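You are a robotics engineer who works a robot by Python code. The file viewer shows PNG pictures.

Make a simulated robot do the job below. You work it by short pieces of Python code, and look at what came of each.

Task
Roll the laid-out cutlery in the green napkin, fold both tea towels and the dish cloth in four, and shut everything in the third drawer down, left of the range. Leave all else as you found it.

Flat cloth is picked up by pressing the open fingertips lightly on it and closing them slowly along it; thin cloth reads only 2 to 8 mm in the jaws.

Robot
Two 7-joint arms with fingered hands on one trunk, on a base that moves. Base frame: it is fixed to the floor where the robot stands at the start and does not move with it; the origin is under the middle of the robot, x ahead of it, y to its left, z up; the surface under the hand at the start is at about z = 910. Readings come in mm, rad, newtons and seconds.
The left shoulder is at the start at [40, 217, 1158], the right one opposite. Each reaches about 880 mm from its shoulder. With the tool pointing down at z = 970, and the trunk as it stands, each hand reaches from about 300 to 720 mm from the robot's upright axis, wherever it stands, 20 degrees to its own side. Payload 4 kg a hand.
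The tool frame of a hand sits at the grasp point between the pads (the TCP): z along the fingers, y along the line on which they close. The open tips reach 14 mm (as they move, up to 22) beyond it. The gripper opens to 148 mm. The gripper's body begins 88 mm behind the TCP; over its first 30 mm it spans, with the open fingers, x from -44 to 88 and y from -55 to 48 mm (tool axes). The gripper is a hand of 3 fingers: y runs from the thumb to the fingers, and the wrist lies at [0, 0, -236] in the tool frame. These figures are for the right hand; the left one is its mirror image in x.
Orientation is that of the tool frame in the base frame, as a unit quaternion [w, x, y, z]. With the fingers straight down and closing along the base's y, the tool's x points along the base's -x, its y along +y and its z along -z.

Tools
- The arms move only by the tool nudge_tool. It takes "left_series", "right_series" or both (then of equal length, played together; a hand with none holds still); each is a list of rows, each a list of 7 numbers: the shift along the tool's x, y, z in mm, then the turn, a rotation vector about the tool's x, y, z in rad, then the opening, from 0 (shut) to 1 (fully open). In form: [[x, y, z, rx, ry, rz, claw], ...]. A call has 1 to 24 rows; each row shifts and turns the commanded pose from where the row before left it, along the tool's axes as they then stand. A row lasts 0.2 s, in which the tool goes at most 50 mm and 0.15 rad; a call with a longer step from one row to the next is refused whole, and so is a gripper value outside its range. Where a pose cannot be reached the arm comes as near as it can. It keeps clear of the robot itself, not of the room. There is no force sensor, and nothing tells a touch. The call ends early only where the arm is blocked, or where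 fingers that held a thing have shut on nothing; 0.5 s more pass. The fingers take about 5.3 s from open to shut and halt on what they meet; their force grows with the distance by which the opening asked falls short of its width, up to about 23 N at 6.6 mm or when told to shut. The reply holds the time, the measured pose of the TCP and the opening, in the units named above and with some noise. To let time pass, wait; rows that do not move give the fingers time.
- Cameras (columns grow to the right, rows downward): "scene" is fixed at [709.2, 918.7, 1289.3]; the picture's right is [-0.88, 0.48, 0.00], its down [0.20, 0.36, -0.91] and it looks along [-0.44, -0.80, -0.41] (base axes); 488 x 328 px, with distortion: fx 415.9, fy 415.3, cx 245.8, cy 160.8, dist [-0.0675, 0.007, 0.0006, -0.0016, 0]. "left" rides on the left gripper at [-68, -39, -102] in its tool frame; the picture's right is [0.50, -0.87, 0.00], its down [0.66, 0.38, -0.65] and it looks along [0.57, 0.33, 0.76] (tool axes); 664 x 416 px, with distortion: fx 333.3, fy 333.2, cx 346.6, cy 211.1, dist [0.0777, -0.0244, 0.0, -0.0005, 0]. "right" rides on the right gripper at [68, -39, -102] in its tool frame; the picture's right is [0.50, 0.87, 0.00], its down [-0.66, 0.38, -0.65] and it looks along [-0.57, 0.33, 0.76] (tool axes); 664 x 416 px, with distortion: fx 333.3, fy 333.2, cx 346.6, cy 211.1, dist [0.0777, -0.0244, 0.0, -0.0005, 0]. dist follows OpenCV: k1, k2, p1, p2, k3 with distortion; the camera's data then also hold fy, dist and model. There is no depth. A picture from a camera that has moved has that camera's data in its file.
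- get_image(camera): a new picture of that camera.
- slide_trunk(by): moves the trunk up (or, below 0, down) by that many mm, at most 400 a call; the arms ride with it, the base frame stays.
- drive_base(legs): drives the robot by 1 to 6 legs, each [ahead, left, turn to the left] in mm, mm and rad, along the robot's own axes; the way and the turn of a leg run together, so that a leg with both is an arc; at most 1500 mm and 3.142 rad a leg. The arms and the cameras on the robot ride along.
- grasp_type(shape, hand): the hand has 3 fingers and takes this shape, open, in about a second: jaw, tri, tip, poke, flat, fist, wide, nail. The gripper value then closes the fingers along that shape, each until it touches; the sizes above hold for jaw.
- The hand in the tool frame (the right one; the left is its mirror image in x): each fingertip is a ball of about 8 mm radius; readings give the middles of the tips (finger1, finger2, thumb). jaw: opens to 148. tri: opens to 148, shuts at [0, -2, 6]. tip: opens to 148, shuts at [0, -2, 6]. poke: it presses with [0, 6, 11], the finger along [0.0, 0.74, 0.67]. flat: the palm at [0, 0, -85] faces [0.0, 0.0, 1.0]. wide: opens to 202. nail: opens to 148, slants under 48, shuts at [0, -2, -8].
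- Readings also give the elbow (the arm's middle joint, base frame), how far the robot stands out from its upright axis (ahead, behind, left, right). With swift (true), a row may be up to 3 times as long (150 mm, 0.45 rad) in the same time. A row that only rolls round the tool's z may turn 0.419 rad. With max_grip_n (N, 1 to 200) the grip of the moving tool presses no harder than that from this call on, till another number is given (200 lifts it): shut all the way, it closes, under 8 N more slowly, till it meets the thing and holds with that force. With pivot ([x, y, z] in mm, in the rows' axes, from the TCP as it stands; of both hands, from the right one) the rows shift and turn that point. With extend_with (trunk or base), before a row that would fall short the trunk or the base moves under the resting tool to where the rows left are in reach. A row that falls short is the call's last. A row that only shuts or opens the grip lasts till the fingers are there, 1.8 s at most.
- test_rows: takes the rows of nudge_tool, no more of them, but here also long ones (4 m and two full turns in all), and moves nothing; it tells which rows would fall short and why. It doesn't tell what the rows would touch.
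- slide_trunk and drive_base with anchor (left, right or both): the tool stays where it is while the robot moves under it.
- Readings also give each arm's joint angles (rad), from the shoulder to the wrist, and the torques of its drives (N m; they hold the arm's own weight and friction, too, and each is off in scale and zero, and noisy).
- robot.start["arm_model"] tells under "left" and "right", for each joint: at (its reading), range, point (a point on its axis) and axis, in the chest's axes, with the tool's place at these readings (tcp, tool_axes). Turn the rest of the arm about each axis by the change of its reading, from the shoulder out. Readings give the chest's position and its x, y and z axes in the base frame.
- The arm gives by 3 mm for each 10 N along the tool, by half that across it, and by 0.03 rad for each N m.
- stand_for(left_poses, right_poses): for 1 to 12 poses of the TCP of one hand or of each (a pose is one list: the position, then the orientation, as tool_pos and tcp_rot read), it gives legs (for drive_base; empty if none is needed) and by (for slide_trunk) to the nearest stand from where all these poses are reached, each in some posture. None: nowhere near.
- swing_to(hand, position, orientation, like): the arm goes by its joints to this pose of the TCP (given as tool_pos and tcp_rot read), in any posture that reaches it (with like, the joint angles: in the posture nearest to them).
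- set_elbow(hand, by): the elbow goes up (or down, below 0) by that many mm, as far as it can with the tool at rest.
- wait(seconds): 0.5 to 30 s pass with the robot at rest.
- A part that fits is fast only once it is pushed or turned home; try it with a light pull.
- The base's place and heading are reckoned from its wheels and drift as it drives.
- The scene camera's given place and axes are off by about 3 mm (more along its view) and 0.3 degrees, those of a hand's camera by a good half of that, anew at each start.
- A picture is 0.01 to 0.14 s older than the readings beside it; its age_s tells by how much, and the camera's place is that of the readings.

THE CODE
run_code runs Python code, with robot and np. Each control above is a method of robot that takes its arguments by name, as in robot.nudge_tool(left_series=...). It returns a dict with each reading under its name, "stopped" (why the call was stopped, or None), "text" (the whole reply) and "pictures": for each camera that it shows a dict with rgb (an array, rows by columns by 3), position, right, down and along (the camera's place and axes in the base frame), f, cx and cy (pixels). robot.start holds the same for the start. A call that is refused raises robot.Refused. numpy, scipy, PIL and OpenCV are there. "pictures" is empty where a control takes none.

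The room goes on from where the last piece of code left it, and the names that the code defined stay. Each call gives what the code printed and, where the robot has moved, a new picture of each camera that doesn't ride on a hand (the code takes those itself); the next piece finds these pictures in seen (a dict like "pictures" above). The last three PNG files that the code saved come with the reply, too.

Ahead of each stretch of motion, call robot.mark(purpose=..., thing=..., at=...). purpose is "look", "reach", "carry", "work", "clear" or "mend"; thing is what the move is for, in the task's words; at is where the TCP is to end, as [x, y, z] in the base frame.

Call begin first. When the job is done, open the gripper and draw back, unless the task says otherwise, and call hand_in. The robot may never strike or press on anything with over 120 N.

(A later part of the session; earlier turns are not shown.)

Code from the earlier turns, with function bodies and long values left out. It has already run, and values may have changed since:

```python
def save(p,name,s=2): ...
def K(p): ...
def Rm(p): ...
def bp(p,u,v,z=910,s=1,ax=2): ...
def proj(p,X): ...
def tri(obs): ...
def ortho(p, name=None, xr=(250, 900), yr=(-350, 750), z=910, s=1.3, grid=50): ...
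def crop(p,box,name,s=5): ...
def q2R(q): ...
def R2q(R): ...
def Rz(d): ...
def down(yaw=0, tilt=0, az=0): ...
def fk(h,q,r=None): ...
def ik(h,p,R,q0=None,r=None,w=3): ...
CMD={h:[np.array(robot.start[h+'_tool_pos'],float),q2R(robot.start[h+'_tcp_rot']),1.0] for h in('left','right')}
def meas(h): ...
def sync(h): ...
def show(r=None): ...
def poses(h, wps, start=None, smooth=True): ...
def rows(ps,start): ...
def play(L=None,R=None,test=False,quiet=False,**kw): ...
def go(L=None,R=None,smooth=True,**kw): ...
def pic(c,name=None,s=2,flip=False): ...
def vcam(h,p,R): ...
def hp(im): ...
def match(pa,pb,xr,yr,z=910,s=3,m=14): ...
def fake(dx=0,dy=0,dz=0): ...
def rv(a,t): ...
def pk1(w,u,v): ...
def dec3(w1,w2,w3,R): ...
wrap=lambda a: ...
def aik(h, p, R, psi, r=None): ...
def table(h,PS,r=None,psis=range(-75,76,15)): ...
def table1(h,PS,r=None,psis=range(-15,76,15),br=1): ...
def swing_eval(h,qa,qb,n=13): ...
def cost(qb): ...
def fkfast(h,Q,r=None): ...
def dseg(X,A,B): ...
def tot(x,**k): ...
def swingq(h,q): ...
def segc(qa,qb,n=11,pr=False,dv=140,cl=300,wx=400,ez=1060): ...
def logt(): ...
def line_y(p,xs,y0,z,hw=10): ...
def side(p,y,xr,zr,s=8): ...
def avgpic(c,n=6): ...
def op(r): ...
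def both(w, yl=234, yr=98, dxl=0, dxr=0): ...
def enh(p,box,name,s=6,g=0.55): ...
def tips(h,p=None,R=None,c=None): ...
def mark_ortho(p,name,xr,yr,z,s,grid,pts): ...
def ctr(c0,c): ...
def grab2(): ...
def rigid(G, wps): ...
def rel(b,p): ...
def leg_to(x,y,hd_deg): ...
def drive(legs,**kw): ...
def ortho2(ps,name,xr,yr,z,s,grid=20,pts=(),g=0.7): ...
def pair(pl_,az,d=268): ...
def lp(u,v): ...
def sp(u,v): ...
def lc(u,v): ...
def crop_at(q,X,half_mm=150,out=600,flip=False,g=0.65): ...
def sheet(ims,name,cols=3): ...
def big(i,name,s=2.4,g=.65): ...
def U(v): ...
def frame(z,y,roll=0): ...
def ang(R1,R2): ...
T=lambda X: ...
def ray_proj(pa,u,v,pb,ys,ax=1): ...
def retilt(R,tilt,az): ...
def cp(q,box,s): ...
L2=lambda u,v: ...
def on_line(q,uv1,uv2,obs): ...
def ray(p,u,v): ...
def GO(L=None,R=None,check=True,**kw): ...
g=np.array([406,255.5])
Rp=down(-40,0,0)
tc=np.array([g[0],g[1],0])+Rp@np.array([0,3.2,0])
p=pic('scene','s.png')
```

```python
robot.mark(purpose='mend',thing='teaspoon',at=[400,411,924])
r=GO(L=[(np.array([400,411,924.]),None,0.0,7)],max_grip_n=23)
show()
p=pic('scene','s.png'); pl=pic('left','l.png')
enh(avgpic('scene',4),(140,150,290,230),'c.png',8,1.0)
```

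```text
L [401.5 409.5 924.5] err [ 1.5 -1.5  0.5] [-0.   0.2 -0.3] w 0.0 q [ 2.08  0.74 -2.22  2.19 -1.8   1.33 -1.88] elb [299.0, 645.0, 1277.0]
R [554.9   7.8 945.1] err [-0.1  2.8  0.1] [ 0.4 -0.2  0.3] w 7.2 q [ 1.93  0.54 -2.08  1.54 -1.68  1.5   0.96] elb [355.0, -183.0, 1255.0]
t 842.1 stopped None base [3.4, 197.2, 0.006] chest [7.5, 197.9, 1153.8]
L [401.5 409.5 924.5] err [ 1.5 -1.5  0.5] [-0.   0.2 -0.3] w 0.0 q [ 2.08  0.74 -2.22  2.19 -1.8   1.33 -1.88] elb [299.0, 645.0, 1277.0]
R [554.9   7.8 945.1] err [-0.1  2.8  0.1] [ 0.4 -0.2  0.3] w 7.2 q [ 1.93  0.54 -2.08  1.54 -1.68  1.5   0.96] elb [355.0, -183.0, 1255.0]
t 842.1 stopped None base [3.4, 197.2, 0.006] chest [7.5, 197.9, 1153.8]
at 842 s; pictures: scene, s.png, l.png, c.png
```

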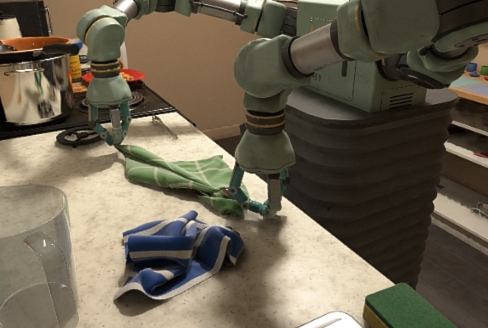

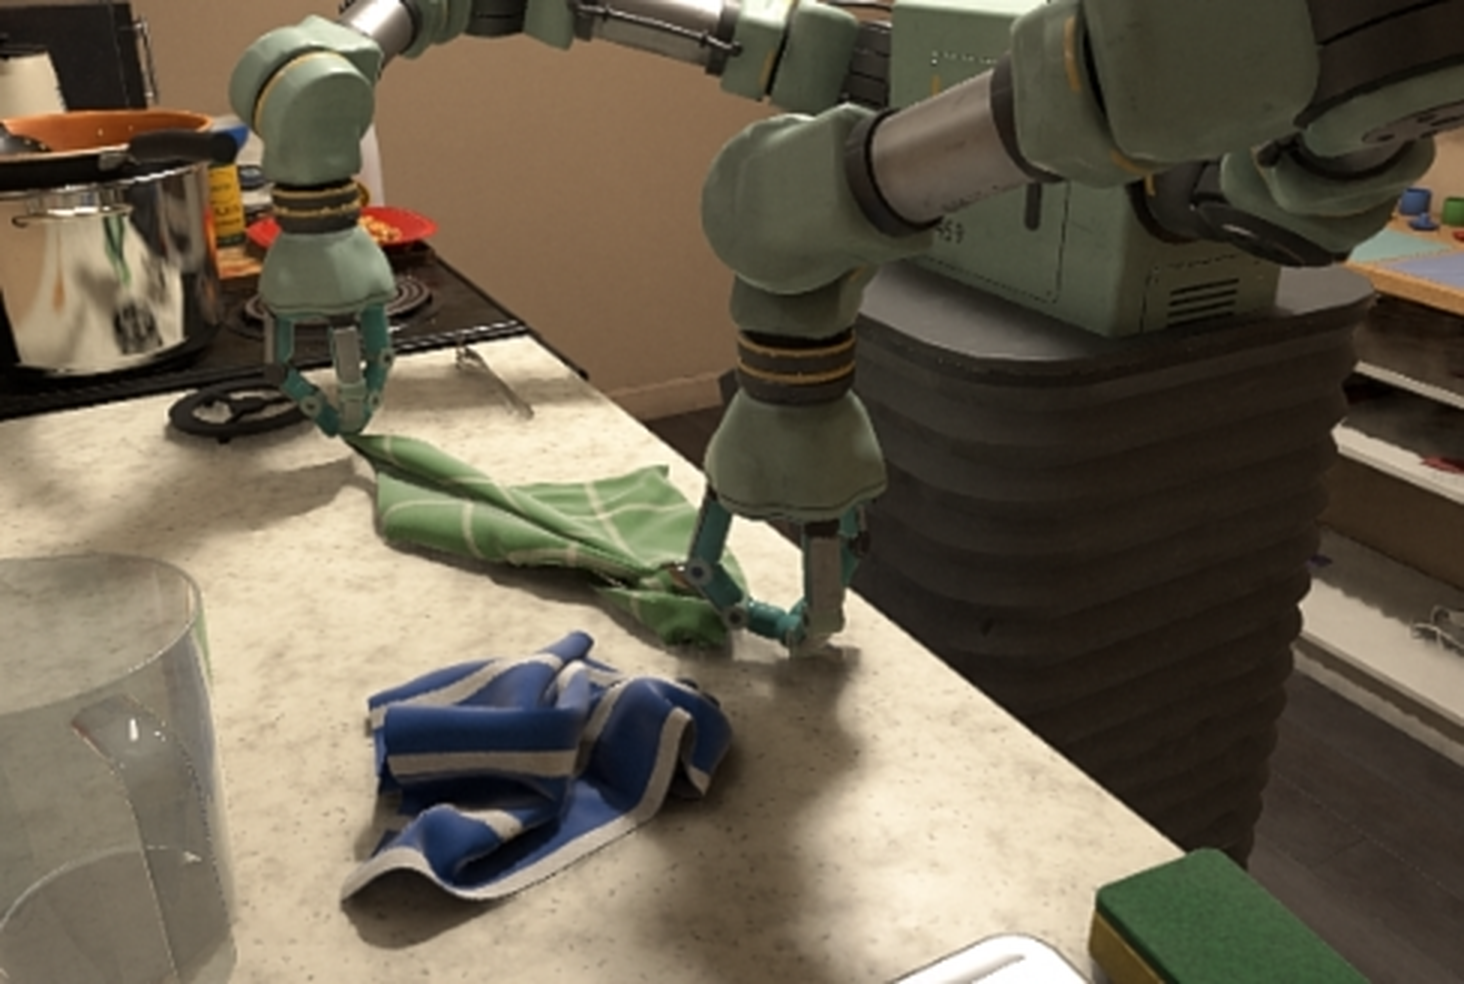

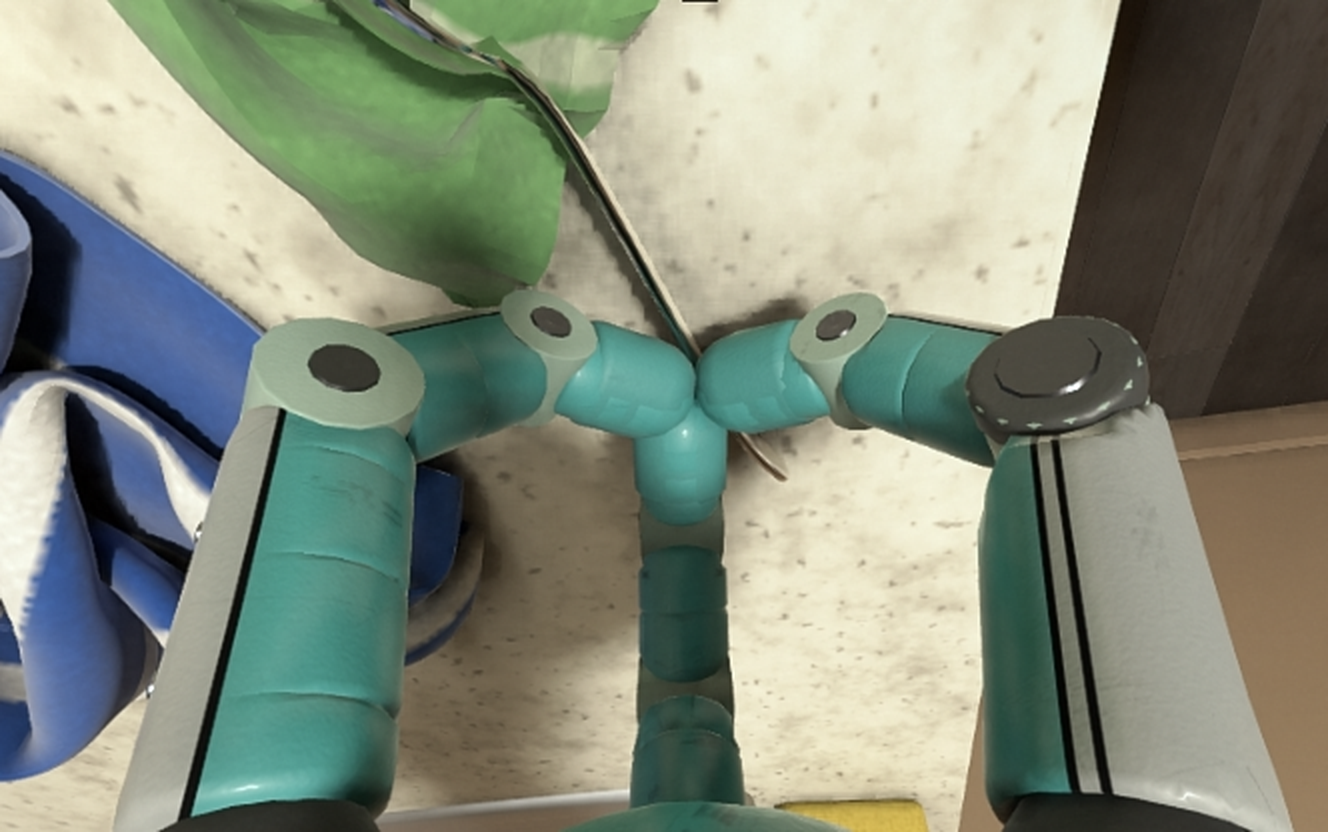

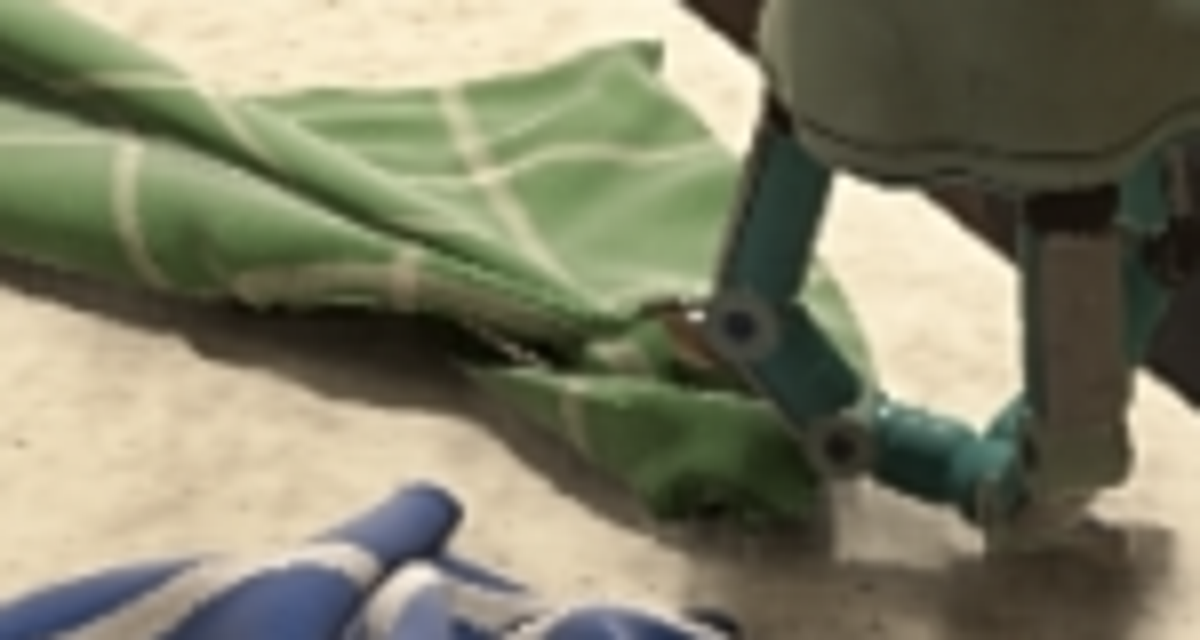

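```python
r=GO(L=[(np.array([390,440,924.]),None,0.0,7)],max_grip_n=23)
p=pic('scene','s.png'); pl=pic('left','l.png')
enh(avgpic('scene',4),(150,150,300,230),'c.png',8,1.0)
```

```text
L [390.8 440.3 924.4] err [0.8 0.3 0.4] [ 0.   0.3 -0.2] w 0.0 q [ 2.08  0.86 -2.21  2.23 -1.85  1.41 -1.96] elb [274.0, 675.0, 1263.0]
R [555.6   5.6 944.8] err [ 0.6  0.6 -0.2] [ 0.1 -0.5  0.1] w 7.2 q [ 1.93  0.54 -2.08  1.54 -1.69  1.5   0.96] elb [355.0, -183.0, 1255.0]
t 844.3 stopped None base [3.4, 197.2, 0.006] chest [7.5, 197.9, 1153.2]
at 848 s; pictures: scene, s.png, l.png, c.png
```

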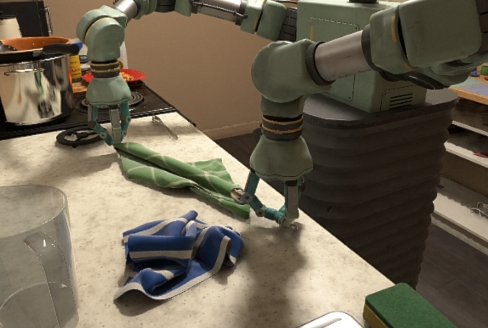

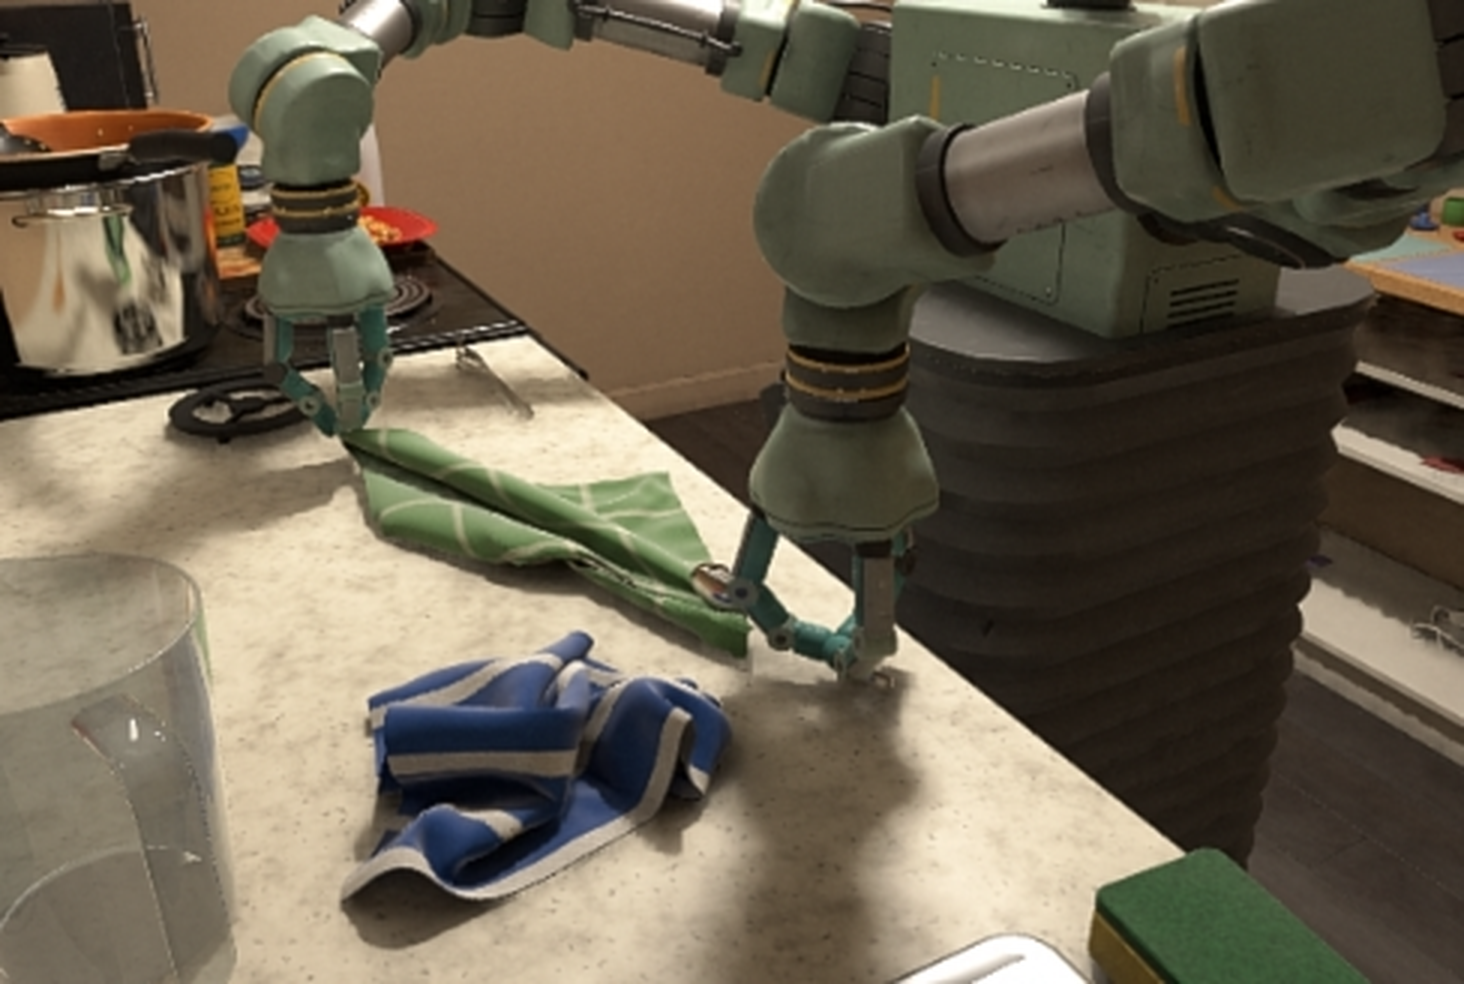

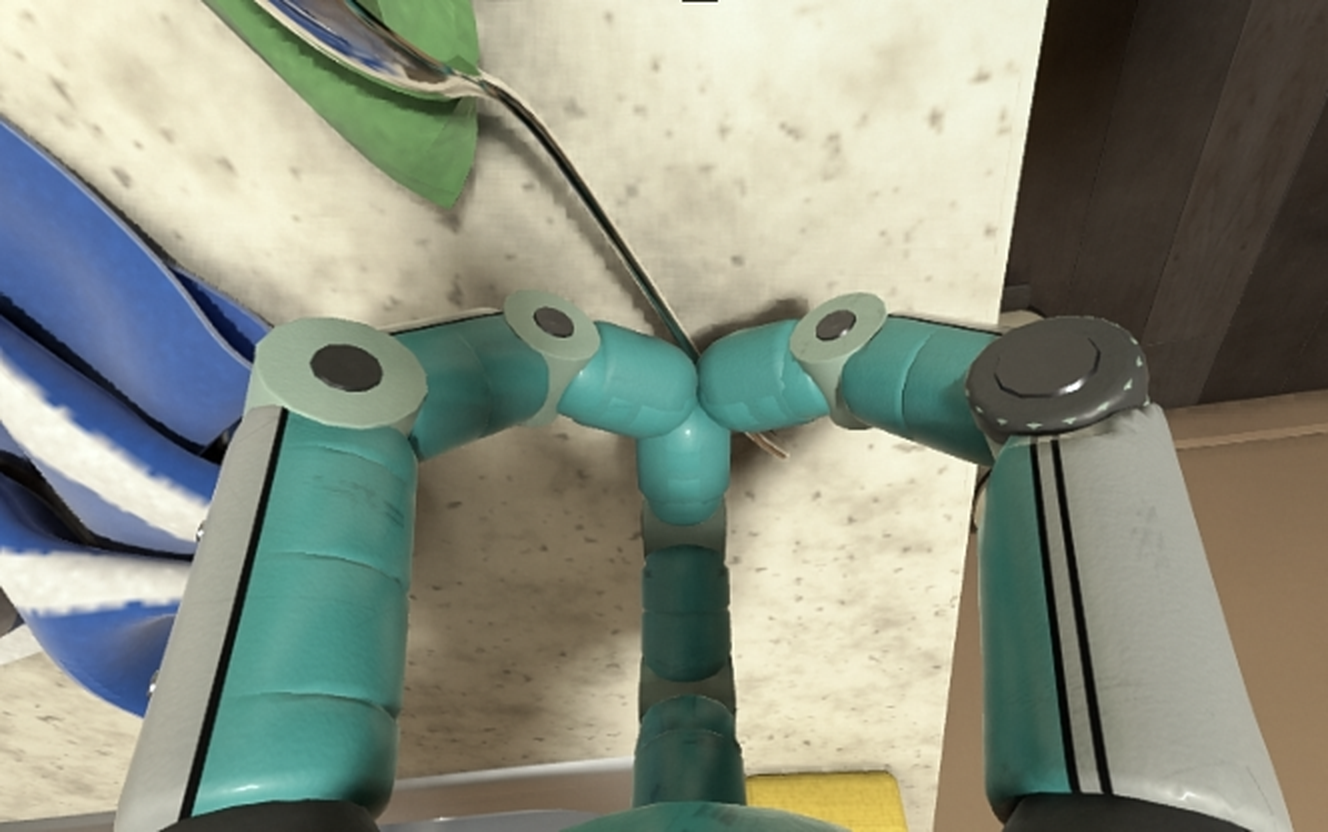

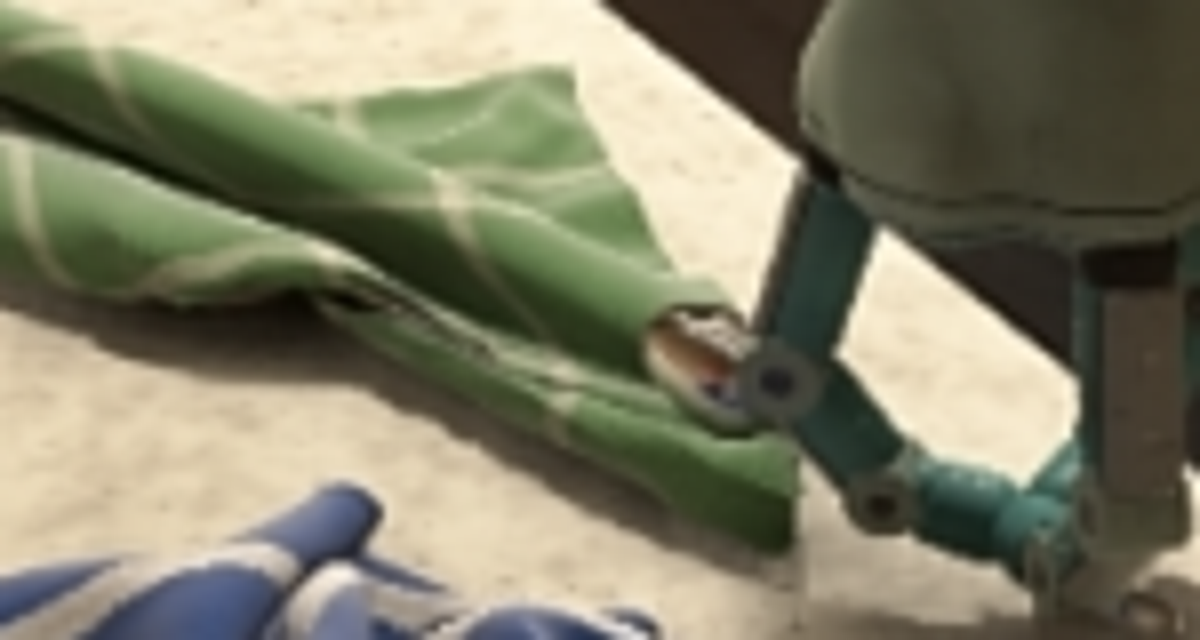

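```python
robot.mark(purpose='mend',thing='teaspoon',at=[388,510,915])
r=GO(L=[(np.array([388,510,924.]),down(-85),0.0,5),(np.array([388,510,915.]),None,0.0,2)],max_grip_n=23)
r=GO(L=[(None,None,0.3,1),(None,None,0.3,1)])
pl=pic('left','l0.png')
r=GO(L=[(np.array([388,510,960.]),None,0.3,3)])
pl=pic('left','l.png'); p=avgpic('scene',4)
enh(p,(100,120,330,250),'c.png',6,1.0)
for uv in [(668/3,472/3)]:
    for z in (914,925,935): print(bp(p,uv[0],uv[1],z,1))
```

```text
L [388.3 509.9 915.4] err [ 0.3 -0.1  0.4] [-0.1  0.2 -0.1] w 2.4 q [ 2.06  1.07 -2.21  2.19 -1.94  1.52 -2.47] elb [222.0, 723.0, 1232.0]
R [555.7   5.4 944.8] err [ 0.7  0.4 -0.2] [ 0.1 -0.4  0.1] w 7.0 q [ 1.93  0.54 -2.08  1.54 -1.69  1.51  0.96] elb [355.0, -183.0, 1255.0]
t 850.7 stopped None base [3.4, 197.2, 0.006] chest [7.3, 198.2, 1153.4]
L [388.3 510.  915.4] err [0.3 0.  0.4] [-0.1  0.2 -0.1] w 46.6 q [ 2.06  1.07 -2.21  2.19 -1.94  1.52 -2.47] elb [222.0, 723.0, 1232.0]
R [555.7   5.5 944.8] err [ 0.7  0.5 -0.2] [ 0.1 -0.4  0.1] w 7.0 q [ 1.93  0.54 -2.08  1.54 -1.69  1.51  0.96] elb [355.0, -183.0, 1255.0]
t 852.0 stopped None base [3.4, 197.2, 0.006] chest [7.3, 198.2, 1153.4]
L [388.4 510.3 960.9] err [0.4 0.3 0.9] [-0.2  0.2 -0.2] w 42.2 q [ 2.17  1.07 -2.18  2.18 -1.87  1.63 -2.54] elb [212.0, 724.0, 1251.0]
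R [555.7   5.4 944.9] err [ 0.7  0.4 -0.1] [ 0.1 -0.4  0.1] w 7.0 q [ 1.93  0.54 -2.08  1.54 -1.69  1.51  0.96] elb [355.0, -183.0, 1255.0]
t 853.1 stopped None base [3.4, 197.2, 0.006] chest [7.2, 198.2, 1153.4]
[345.54 155.03 914.  ]
[356.2  177.41 925.  ]
[365.89 197.76 935.  ]
at 855 s; pictures: scene, l0.png, l.png, c.png
```

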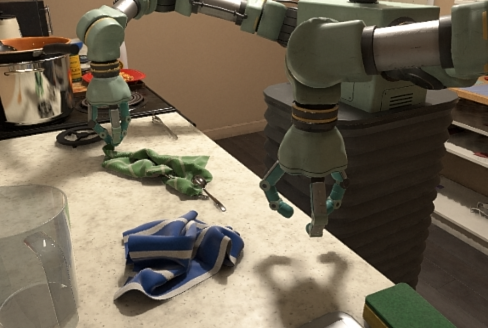

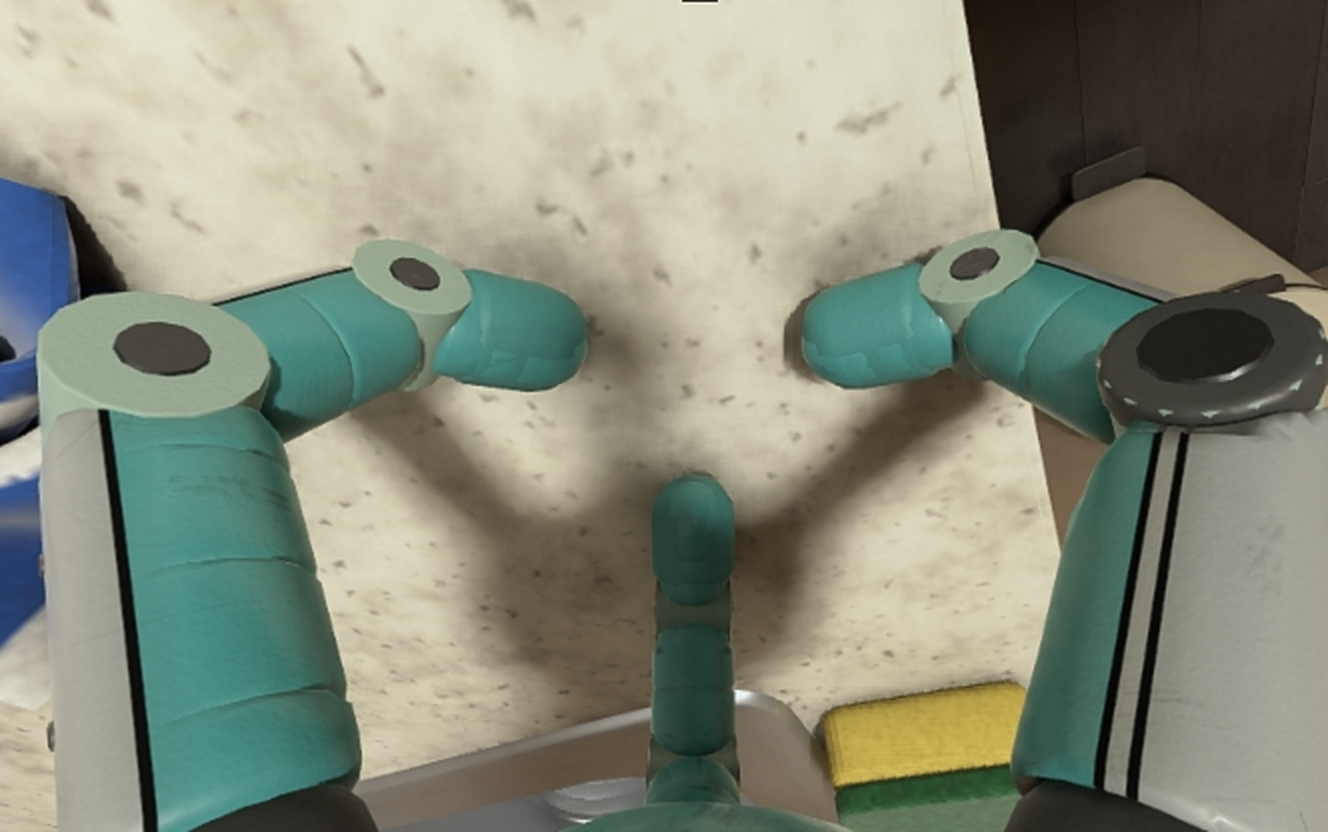

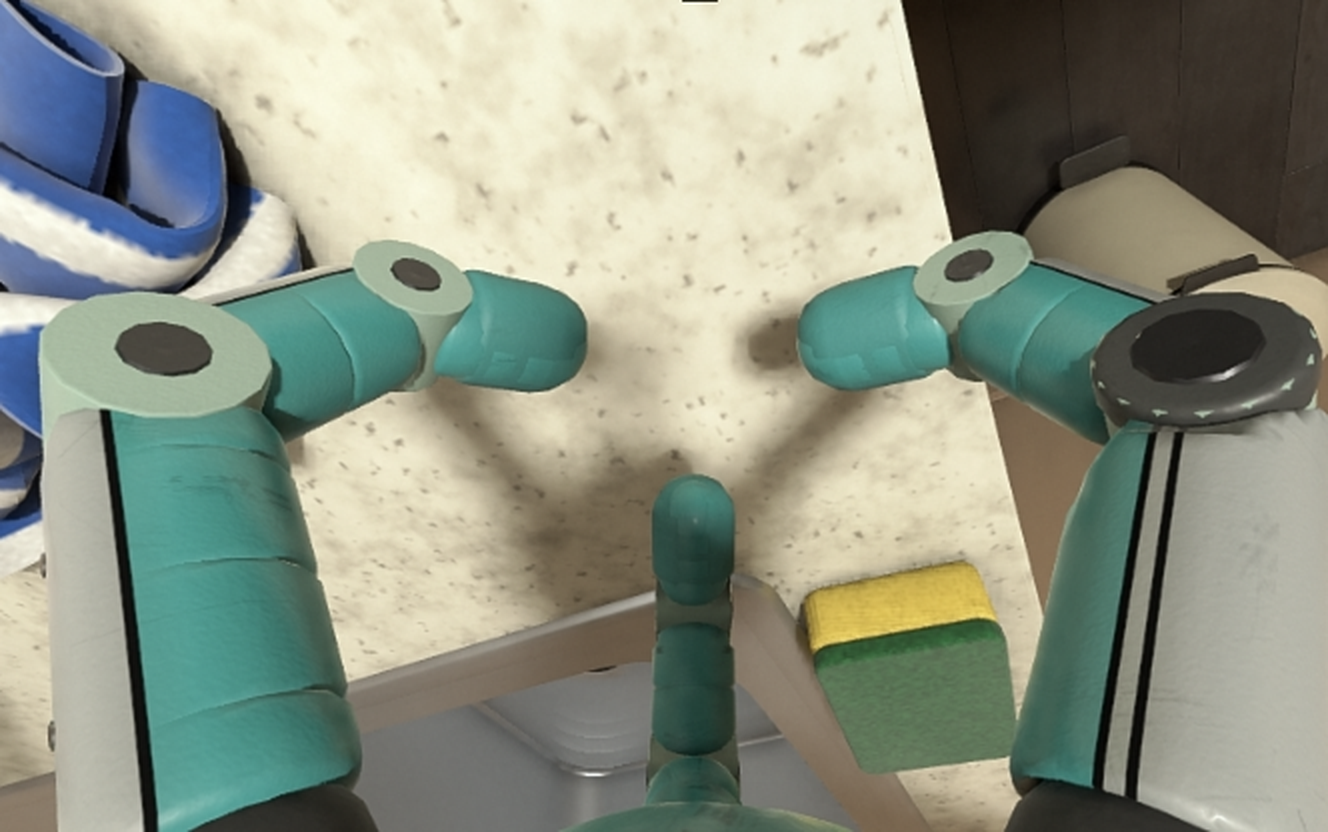

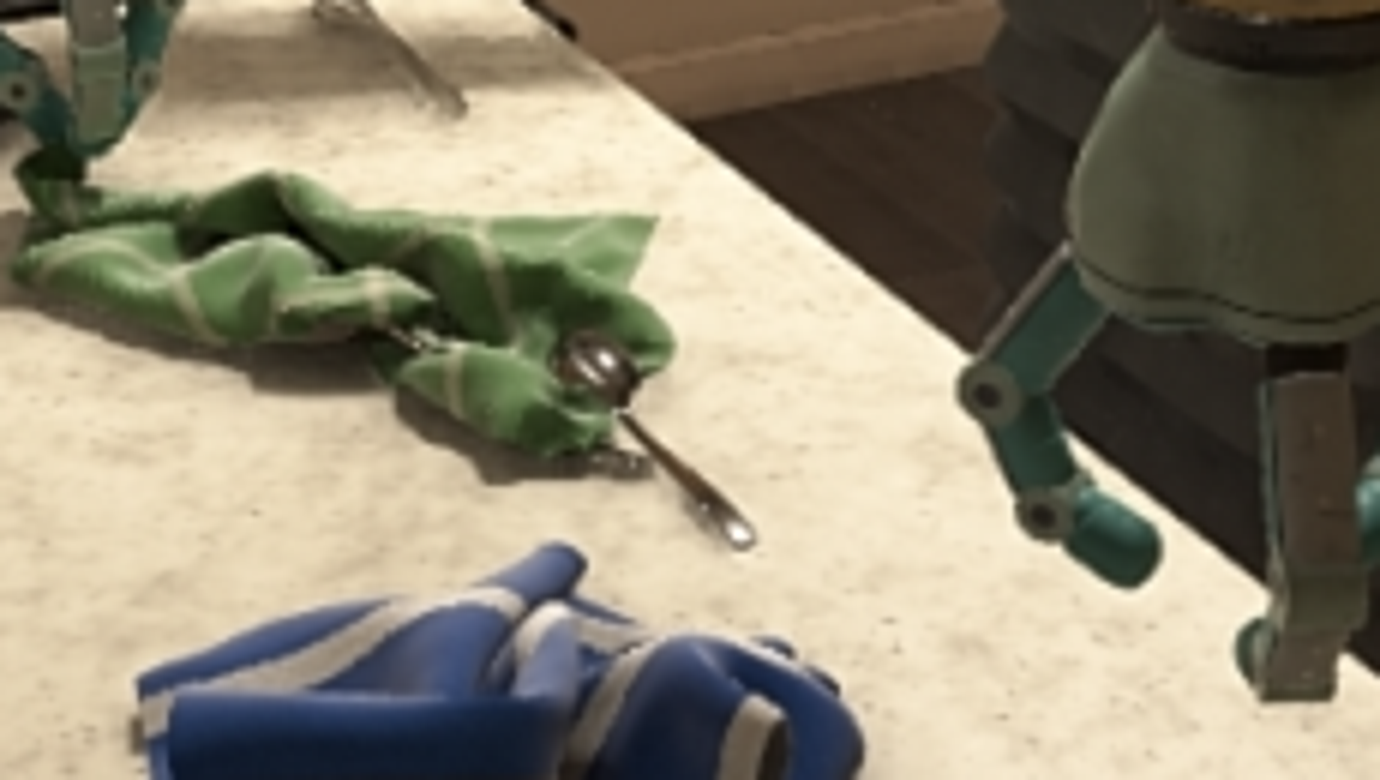

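```python
f=cp(p,(100,120),6)
a=bp(p,100+745/6,120+537/6,915,1); b=bp(p,100+625/6,120+412/6,925,1); c=bp(p,100+575/6,120+335/6,925,1); e=bp(p,100+645/6,120+463/6,916,1)
print(a,b,c,e)
az=np.degrees(np.arctan2(*(a-b)[1::-1])); print(az)
mid=(a+b)/2
robot.mark(purpose='mend',thing='teaspoon',at=[float(mid[0]),float(mid[1]),913])
r=GO(L=[(np.array([mid[0],mid[1]-30,1000.]),down(-88),0.3,8)])
pl=avgpic('left',2); save(pl,'l.png',2)
ortho2([pl],'o.png',(350,520),(150,400),918,5)
```

```text
[442.07 358.44 915.  ] [448.76 289.11 925.  ] [441.61 232.4  925.  ] [450.21 306.48 916.  ]
95.50757401464581
L [ 446.1  294.2 1000.4] err [0.68 0.42 0.4 ] [0.  0.  0.1] w 42.2 q [ 2.03  0.46 -1.92  1.92 -1.69  1.58 -2.23] elb [349.0, 552.0, 1297.0]
R [555.7   4.5 944.6] err [ 0.7 -0.5 -0.4] [ 0.1 -0.5  0.1] w 7.0 q [ 1.93  0.54 -2.08  1.54 -1.69  1.5   0.96] elb [355.0, -184.0, 1256.0]
t 858.7 stopped None base [3.4, 197.2, 0.006] chest [7.9, 197.2, 1153.7]
at 860 s; pictures: scene, l.png, o.png
```

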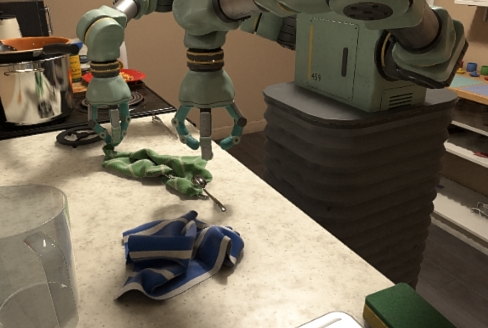

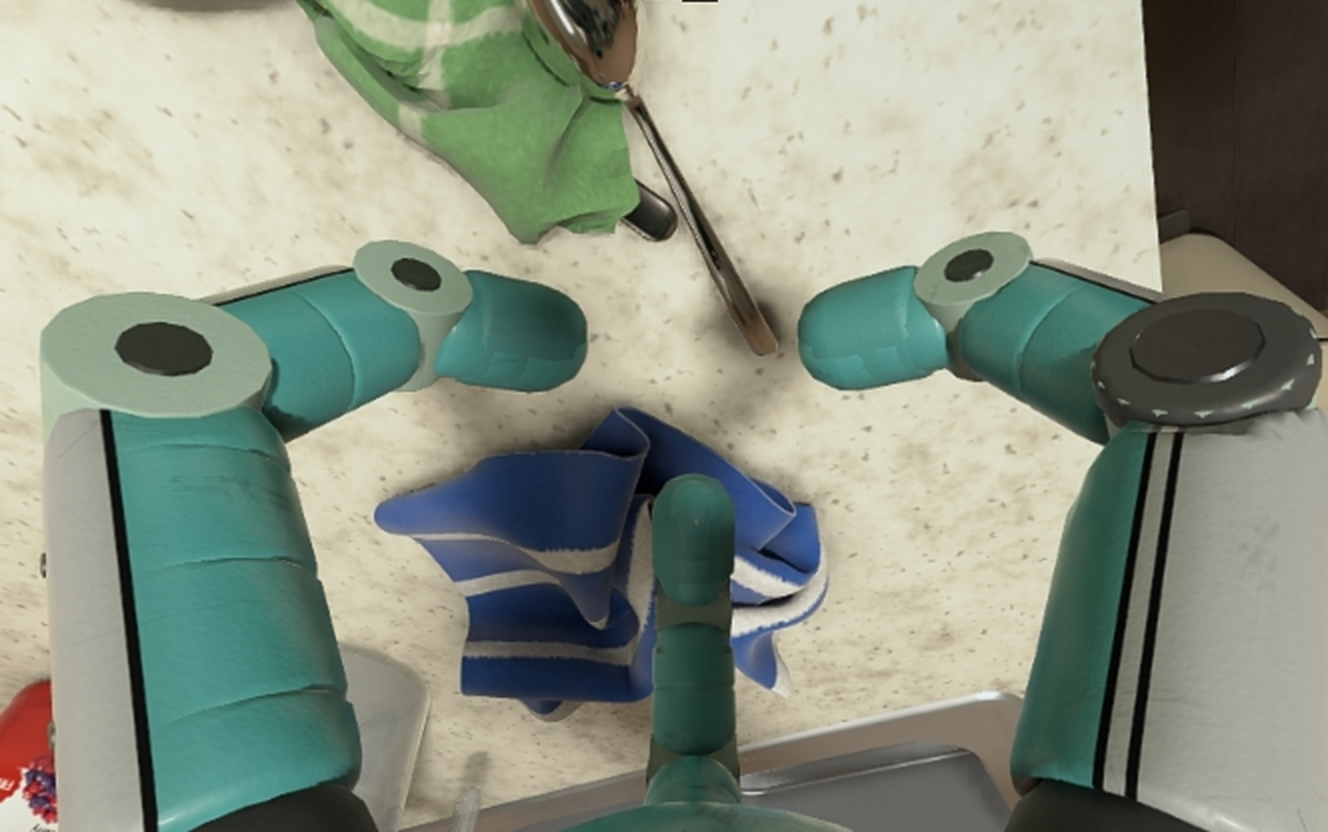

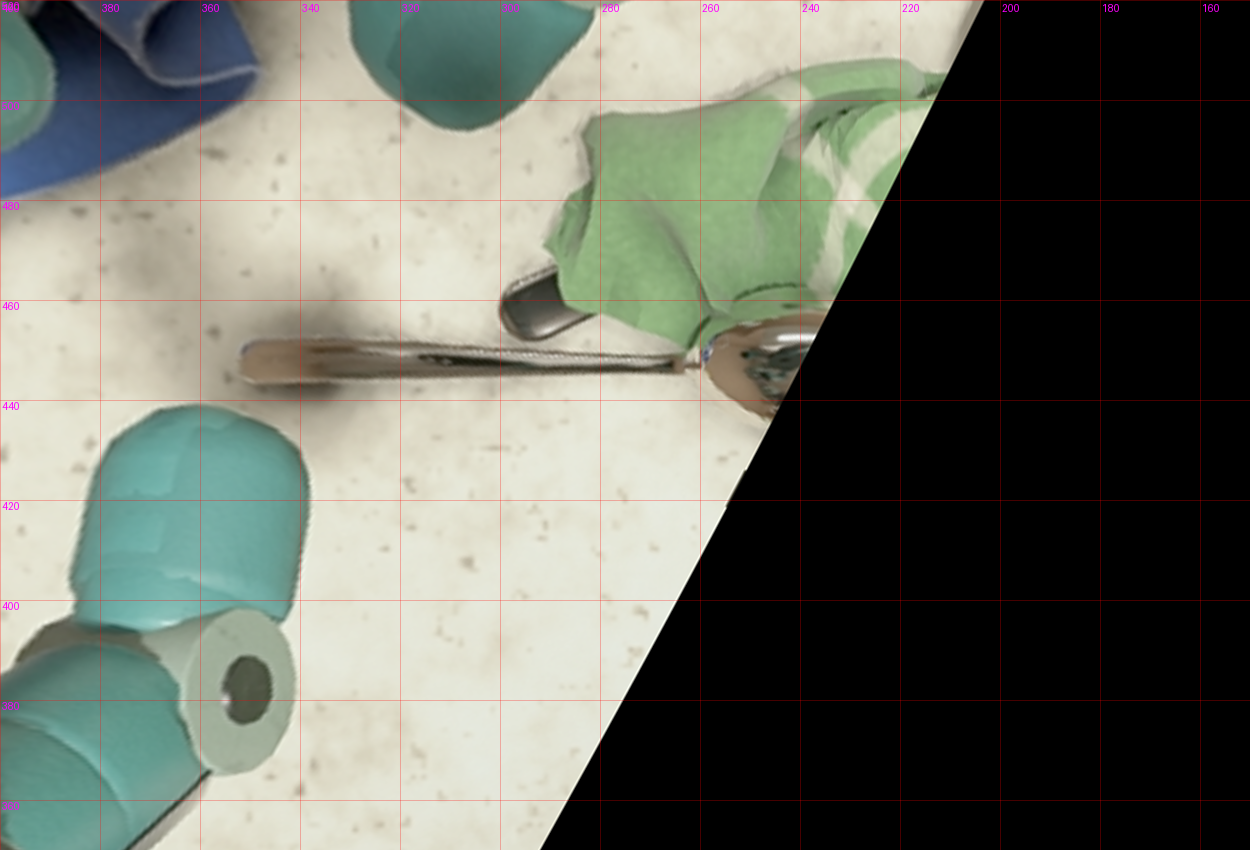

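```python
r=GO(L=[(np.array([446.,313,975.]),down(90),0.2,14)],swift=True)
pl=avgpic('left',3); save(pl,'l.png',2)
ortho2([pl],'o.png',(390,510),(180,370),920,7)
```

```text
L [446.5 313.3 974.9] err [ 0.5  0.3 -0.1] [-0.3  0.3 -0.2] w 28.8 q [ 1.88  0.54 -1.79  1.95 -1.86  1.7   0.84] elb [355.0, 578.0, 1248.0]
R [555.8   4.7 944.6] err [ 0.8 -0.3 -0.4] [ 0.1 -0.5  0.1] w 7.0 q [ 1.93  0.54 -2.08  1.54 -1.69  1.51  0.96] elb [354.0, -183.0, 1255.0]
t 864.4 stopped None base [3.4, 197.2, 0.006] chest [8.0, 197.3, 1152.9]
at 865 s; pictures: scene, l.png, o.png
```

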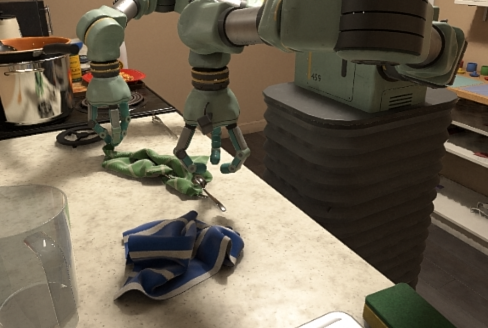

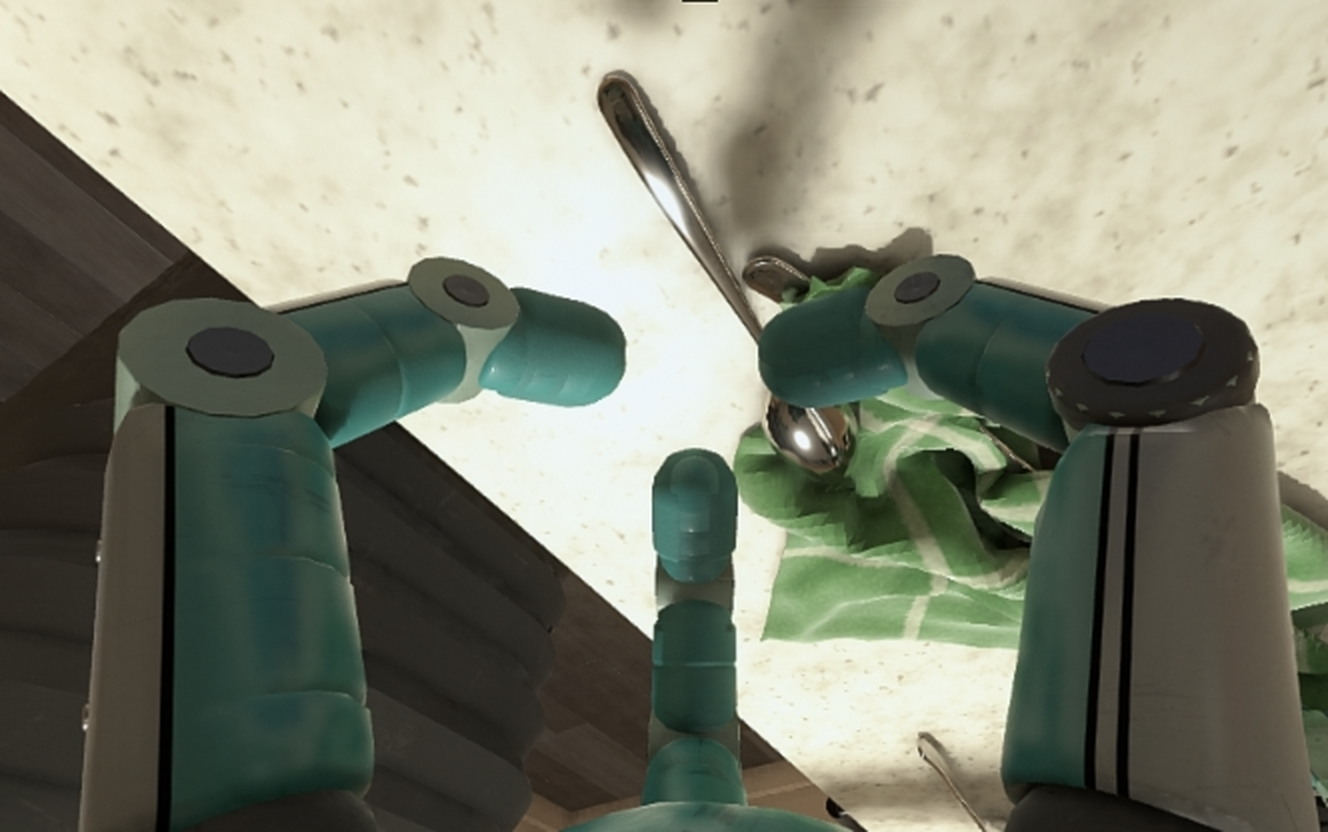

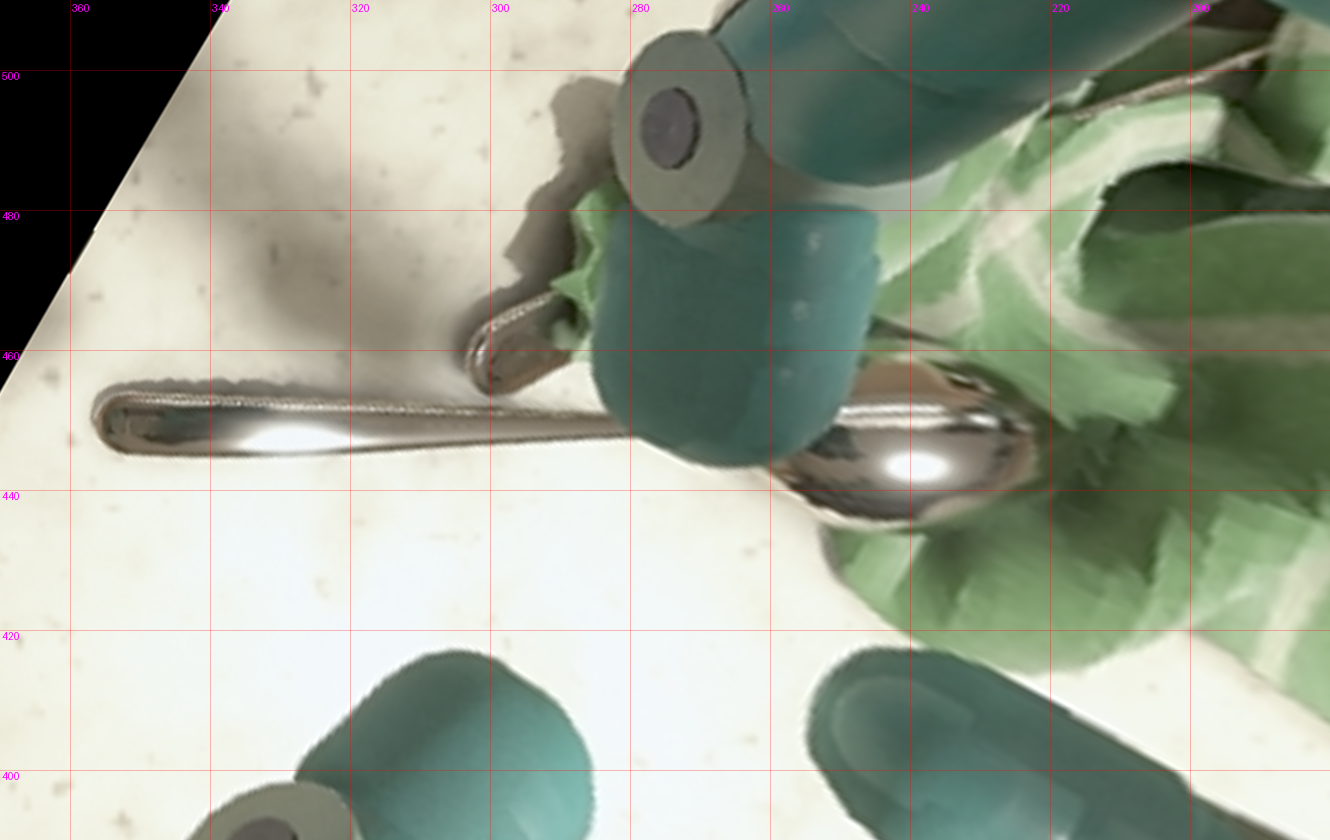

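```python
r=GO(L=[(np.array([445.5,314,925.]),None,0.18,4),(np.array([445.5,314,912.8]),None,0.18,2)])
r=GO(L=[(None,None,0.0,1),(None,None,0.0,3)],max_grip_n=7)
r=GO(L=[(np.array([445.5,314,921.]),None,0.0,1),(np.array([438,356,924.]),None,0.0,5)],max_grip_n=7)
pl=avgpic('left',2); save(pl,'l.png',2)
p=avgpic('scene',4); enh(p,(100,120,330,250),'c.png',6,1.0)
```

```text
L [446.4 314.4 912.4] err [ 0.9  0.4 -0.4] [-0.2  0.4  0. ] w 26.9 q [ 1.76  0.54 -1.84  1.97 -1.96  1.61  0.91] elb [365.0, 578.0, 1208.0]
R [555.8   4.6 944.6] err [ 0.8 -0.4 -0.4] [ 0.1 -0.5  0.1] w 7.0 q [ 1.93  0.54 -2.08  1.54 -1.69  1.51  0.96] elb [354.0, -183.0, 1255.0]
t 866.2 stopped None base [3.4, 197.2, 0.006] chest [8.0, 197.2, 1152.9]
L [446.6 314.5 912.5] err [ 1.1  0.5 -0.3] [-0.2  0.4  0. ] w 4.3 q [ 1.76  0.54 -1.84  1.97 -1.96  1.61  0.91] elb [365.0, 578.0, 1208.0]
R [555.7   4.7 944.6] err [ 0.7 -0.3 -0.4] [ 0.1 -0.5  0.1] w 7.0 q [ 1.93  0.54 -2.08  1.54 -1.69  1.51  0.96] elb [354.0, -183.0, 1255.0]
t 868.1 stopped None base [3.4, 197.2, 0.006] chest [8.0, 197.2, 1152.9]
L [439.1 356.2 923.9] err [ 1.1  0.2 -0.1] [-0.2  0.3  0. ] w 4.1 q [ 1.8   0.66 -1.85  2.03 -1.95  1.63  0.84] elb [342.0, 615.0, 1215.0]
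R [555.8   4.8 944.7] err [ 0.8 -0.2 -0.3] [ 0.1 -0.5  0.1] w 7.0 q [ 1.93  0.54 -2.08  1.54 -1.69  1.51  0.96] elb [354.0, -183.0, 1255.0]
t 870.3 stopped None base [3.4, 197.2, 0.006] chest [7.9, 197.5, 1152.9]
at 870 s; pictures: scene, l.png, c.png
```

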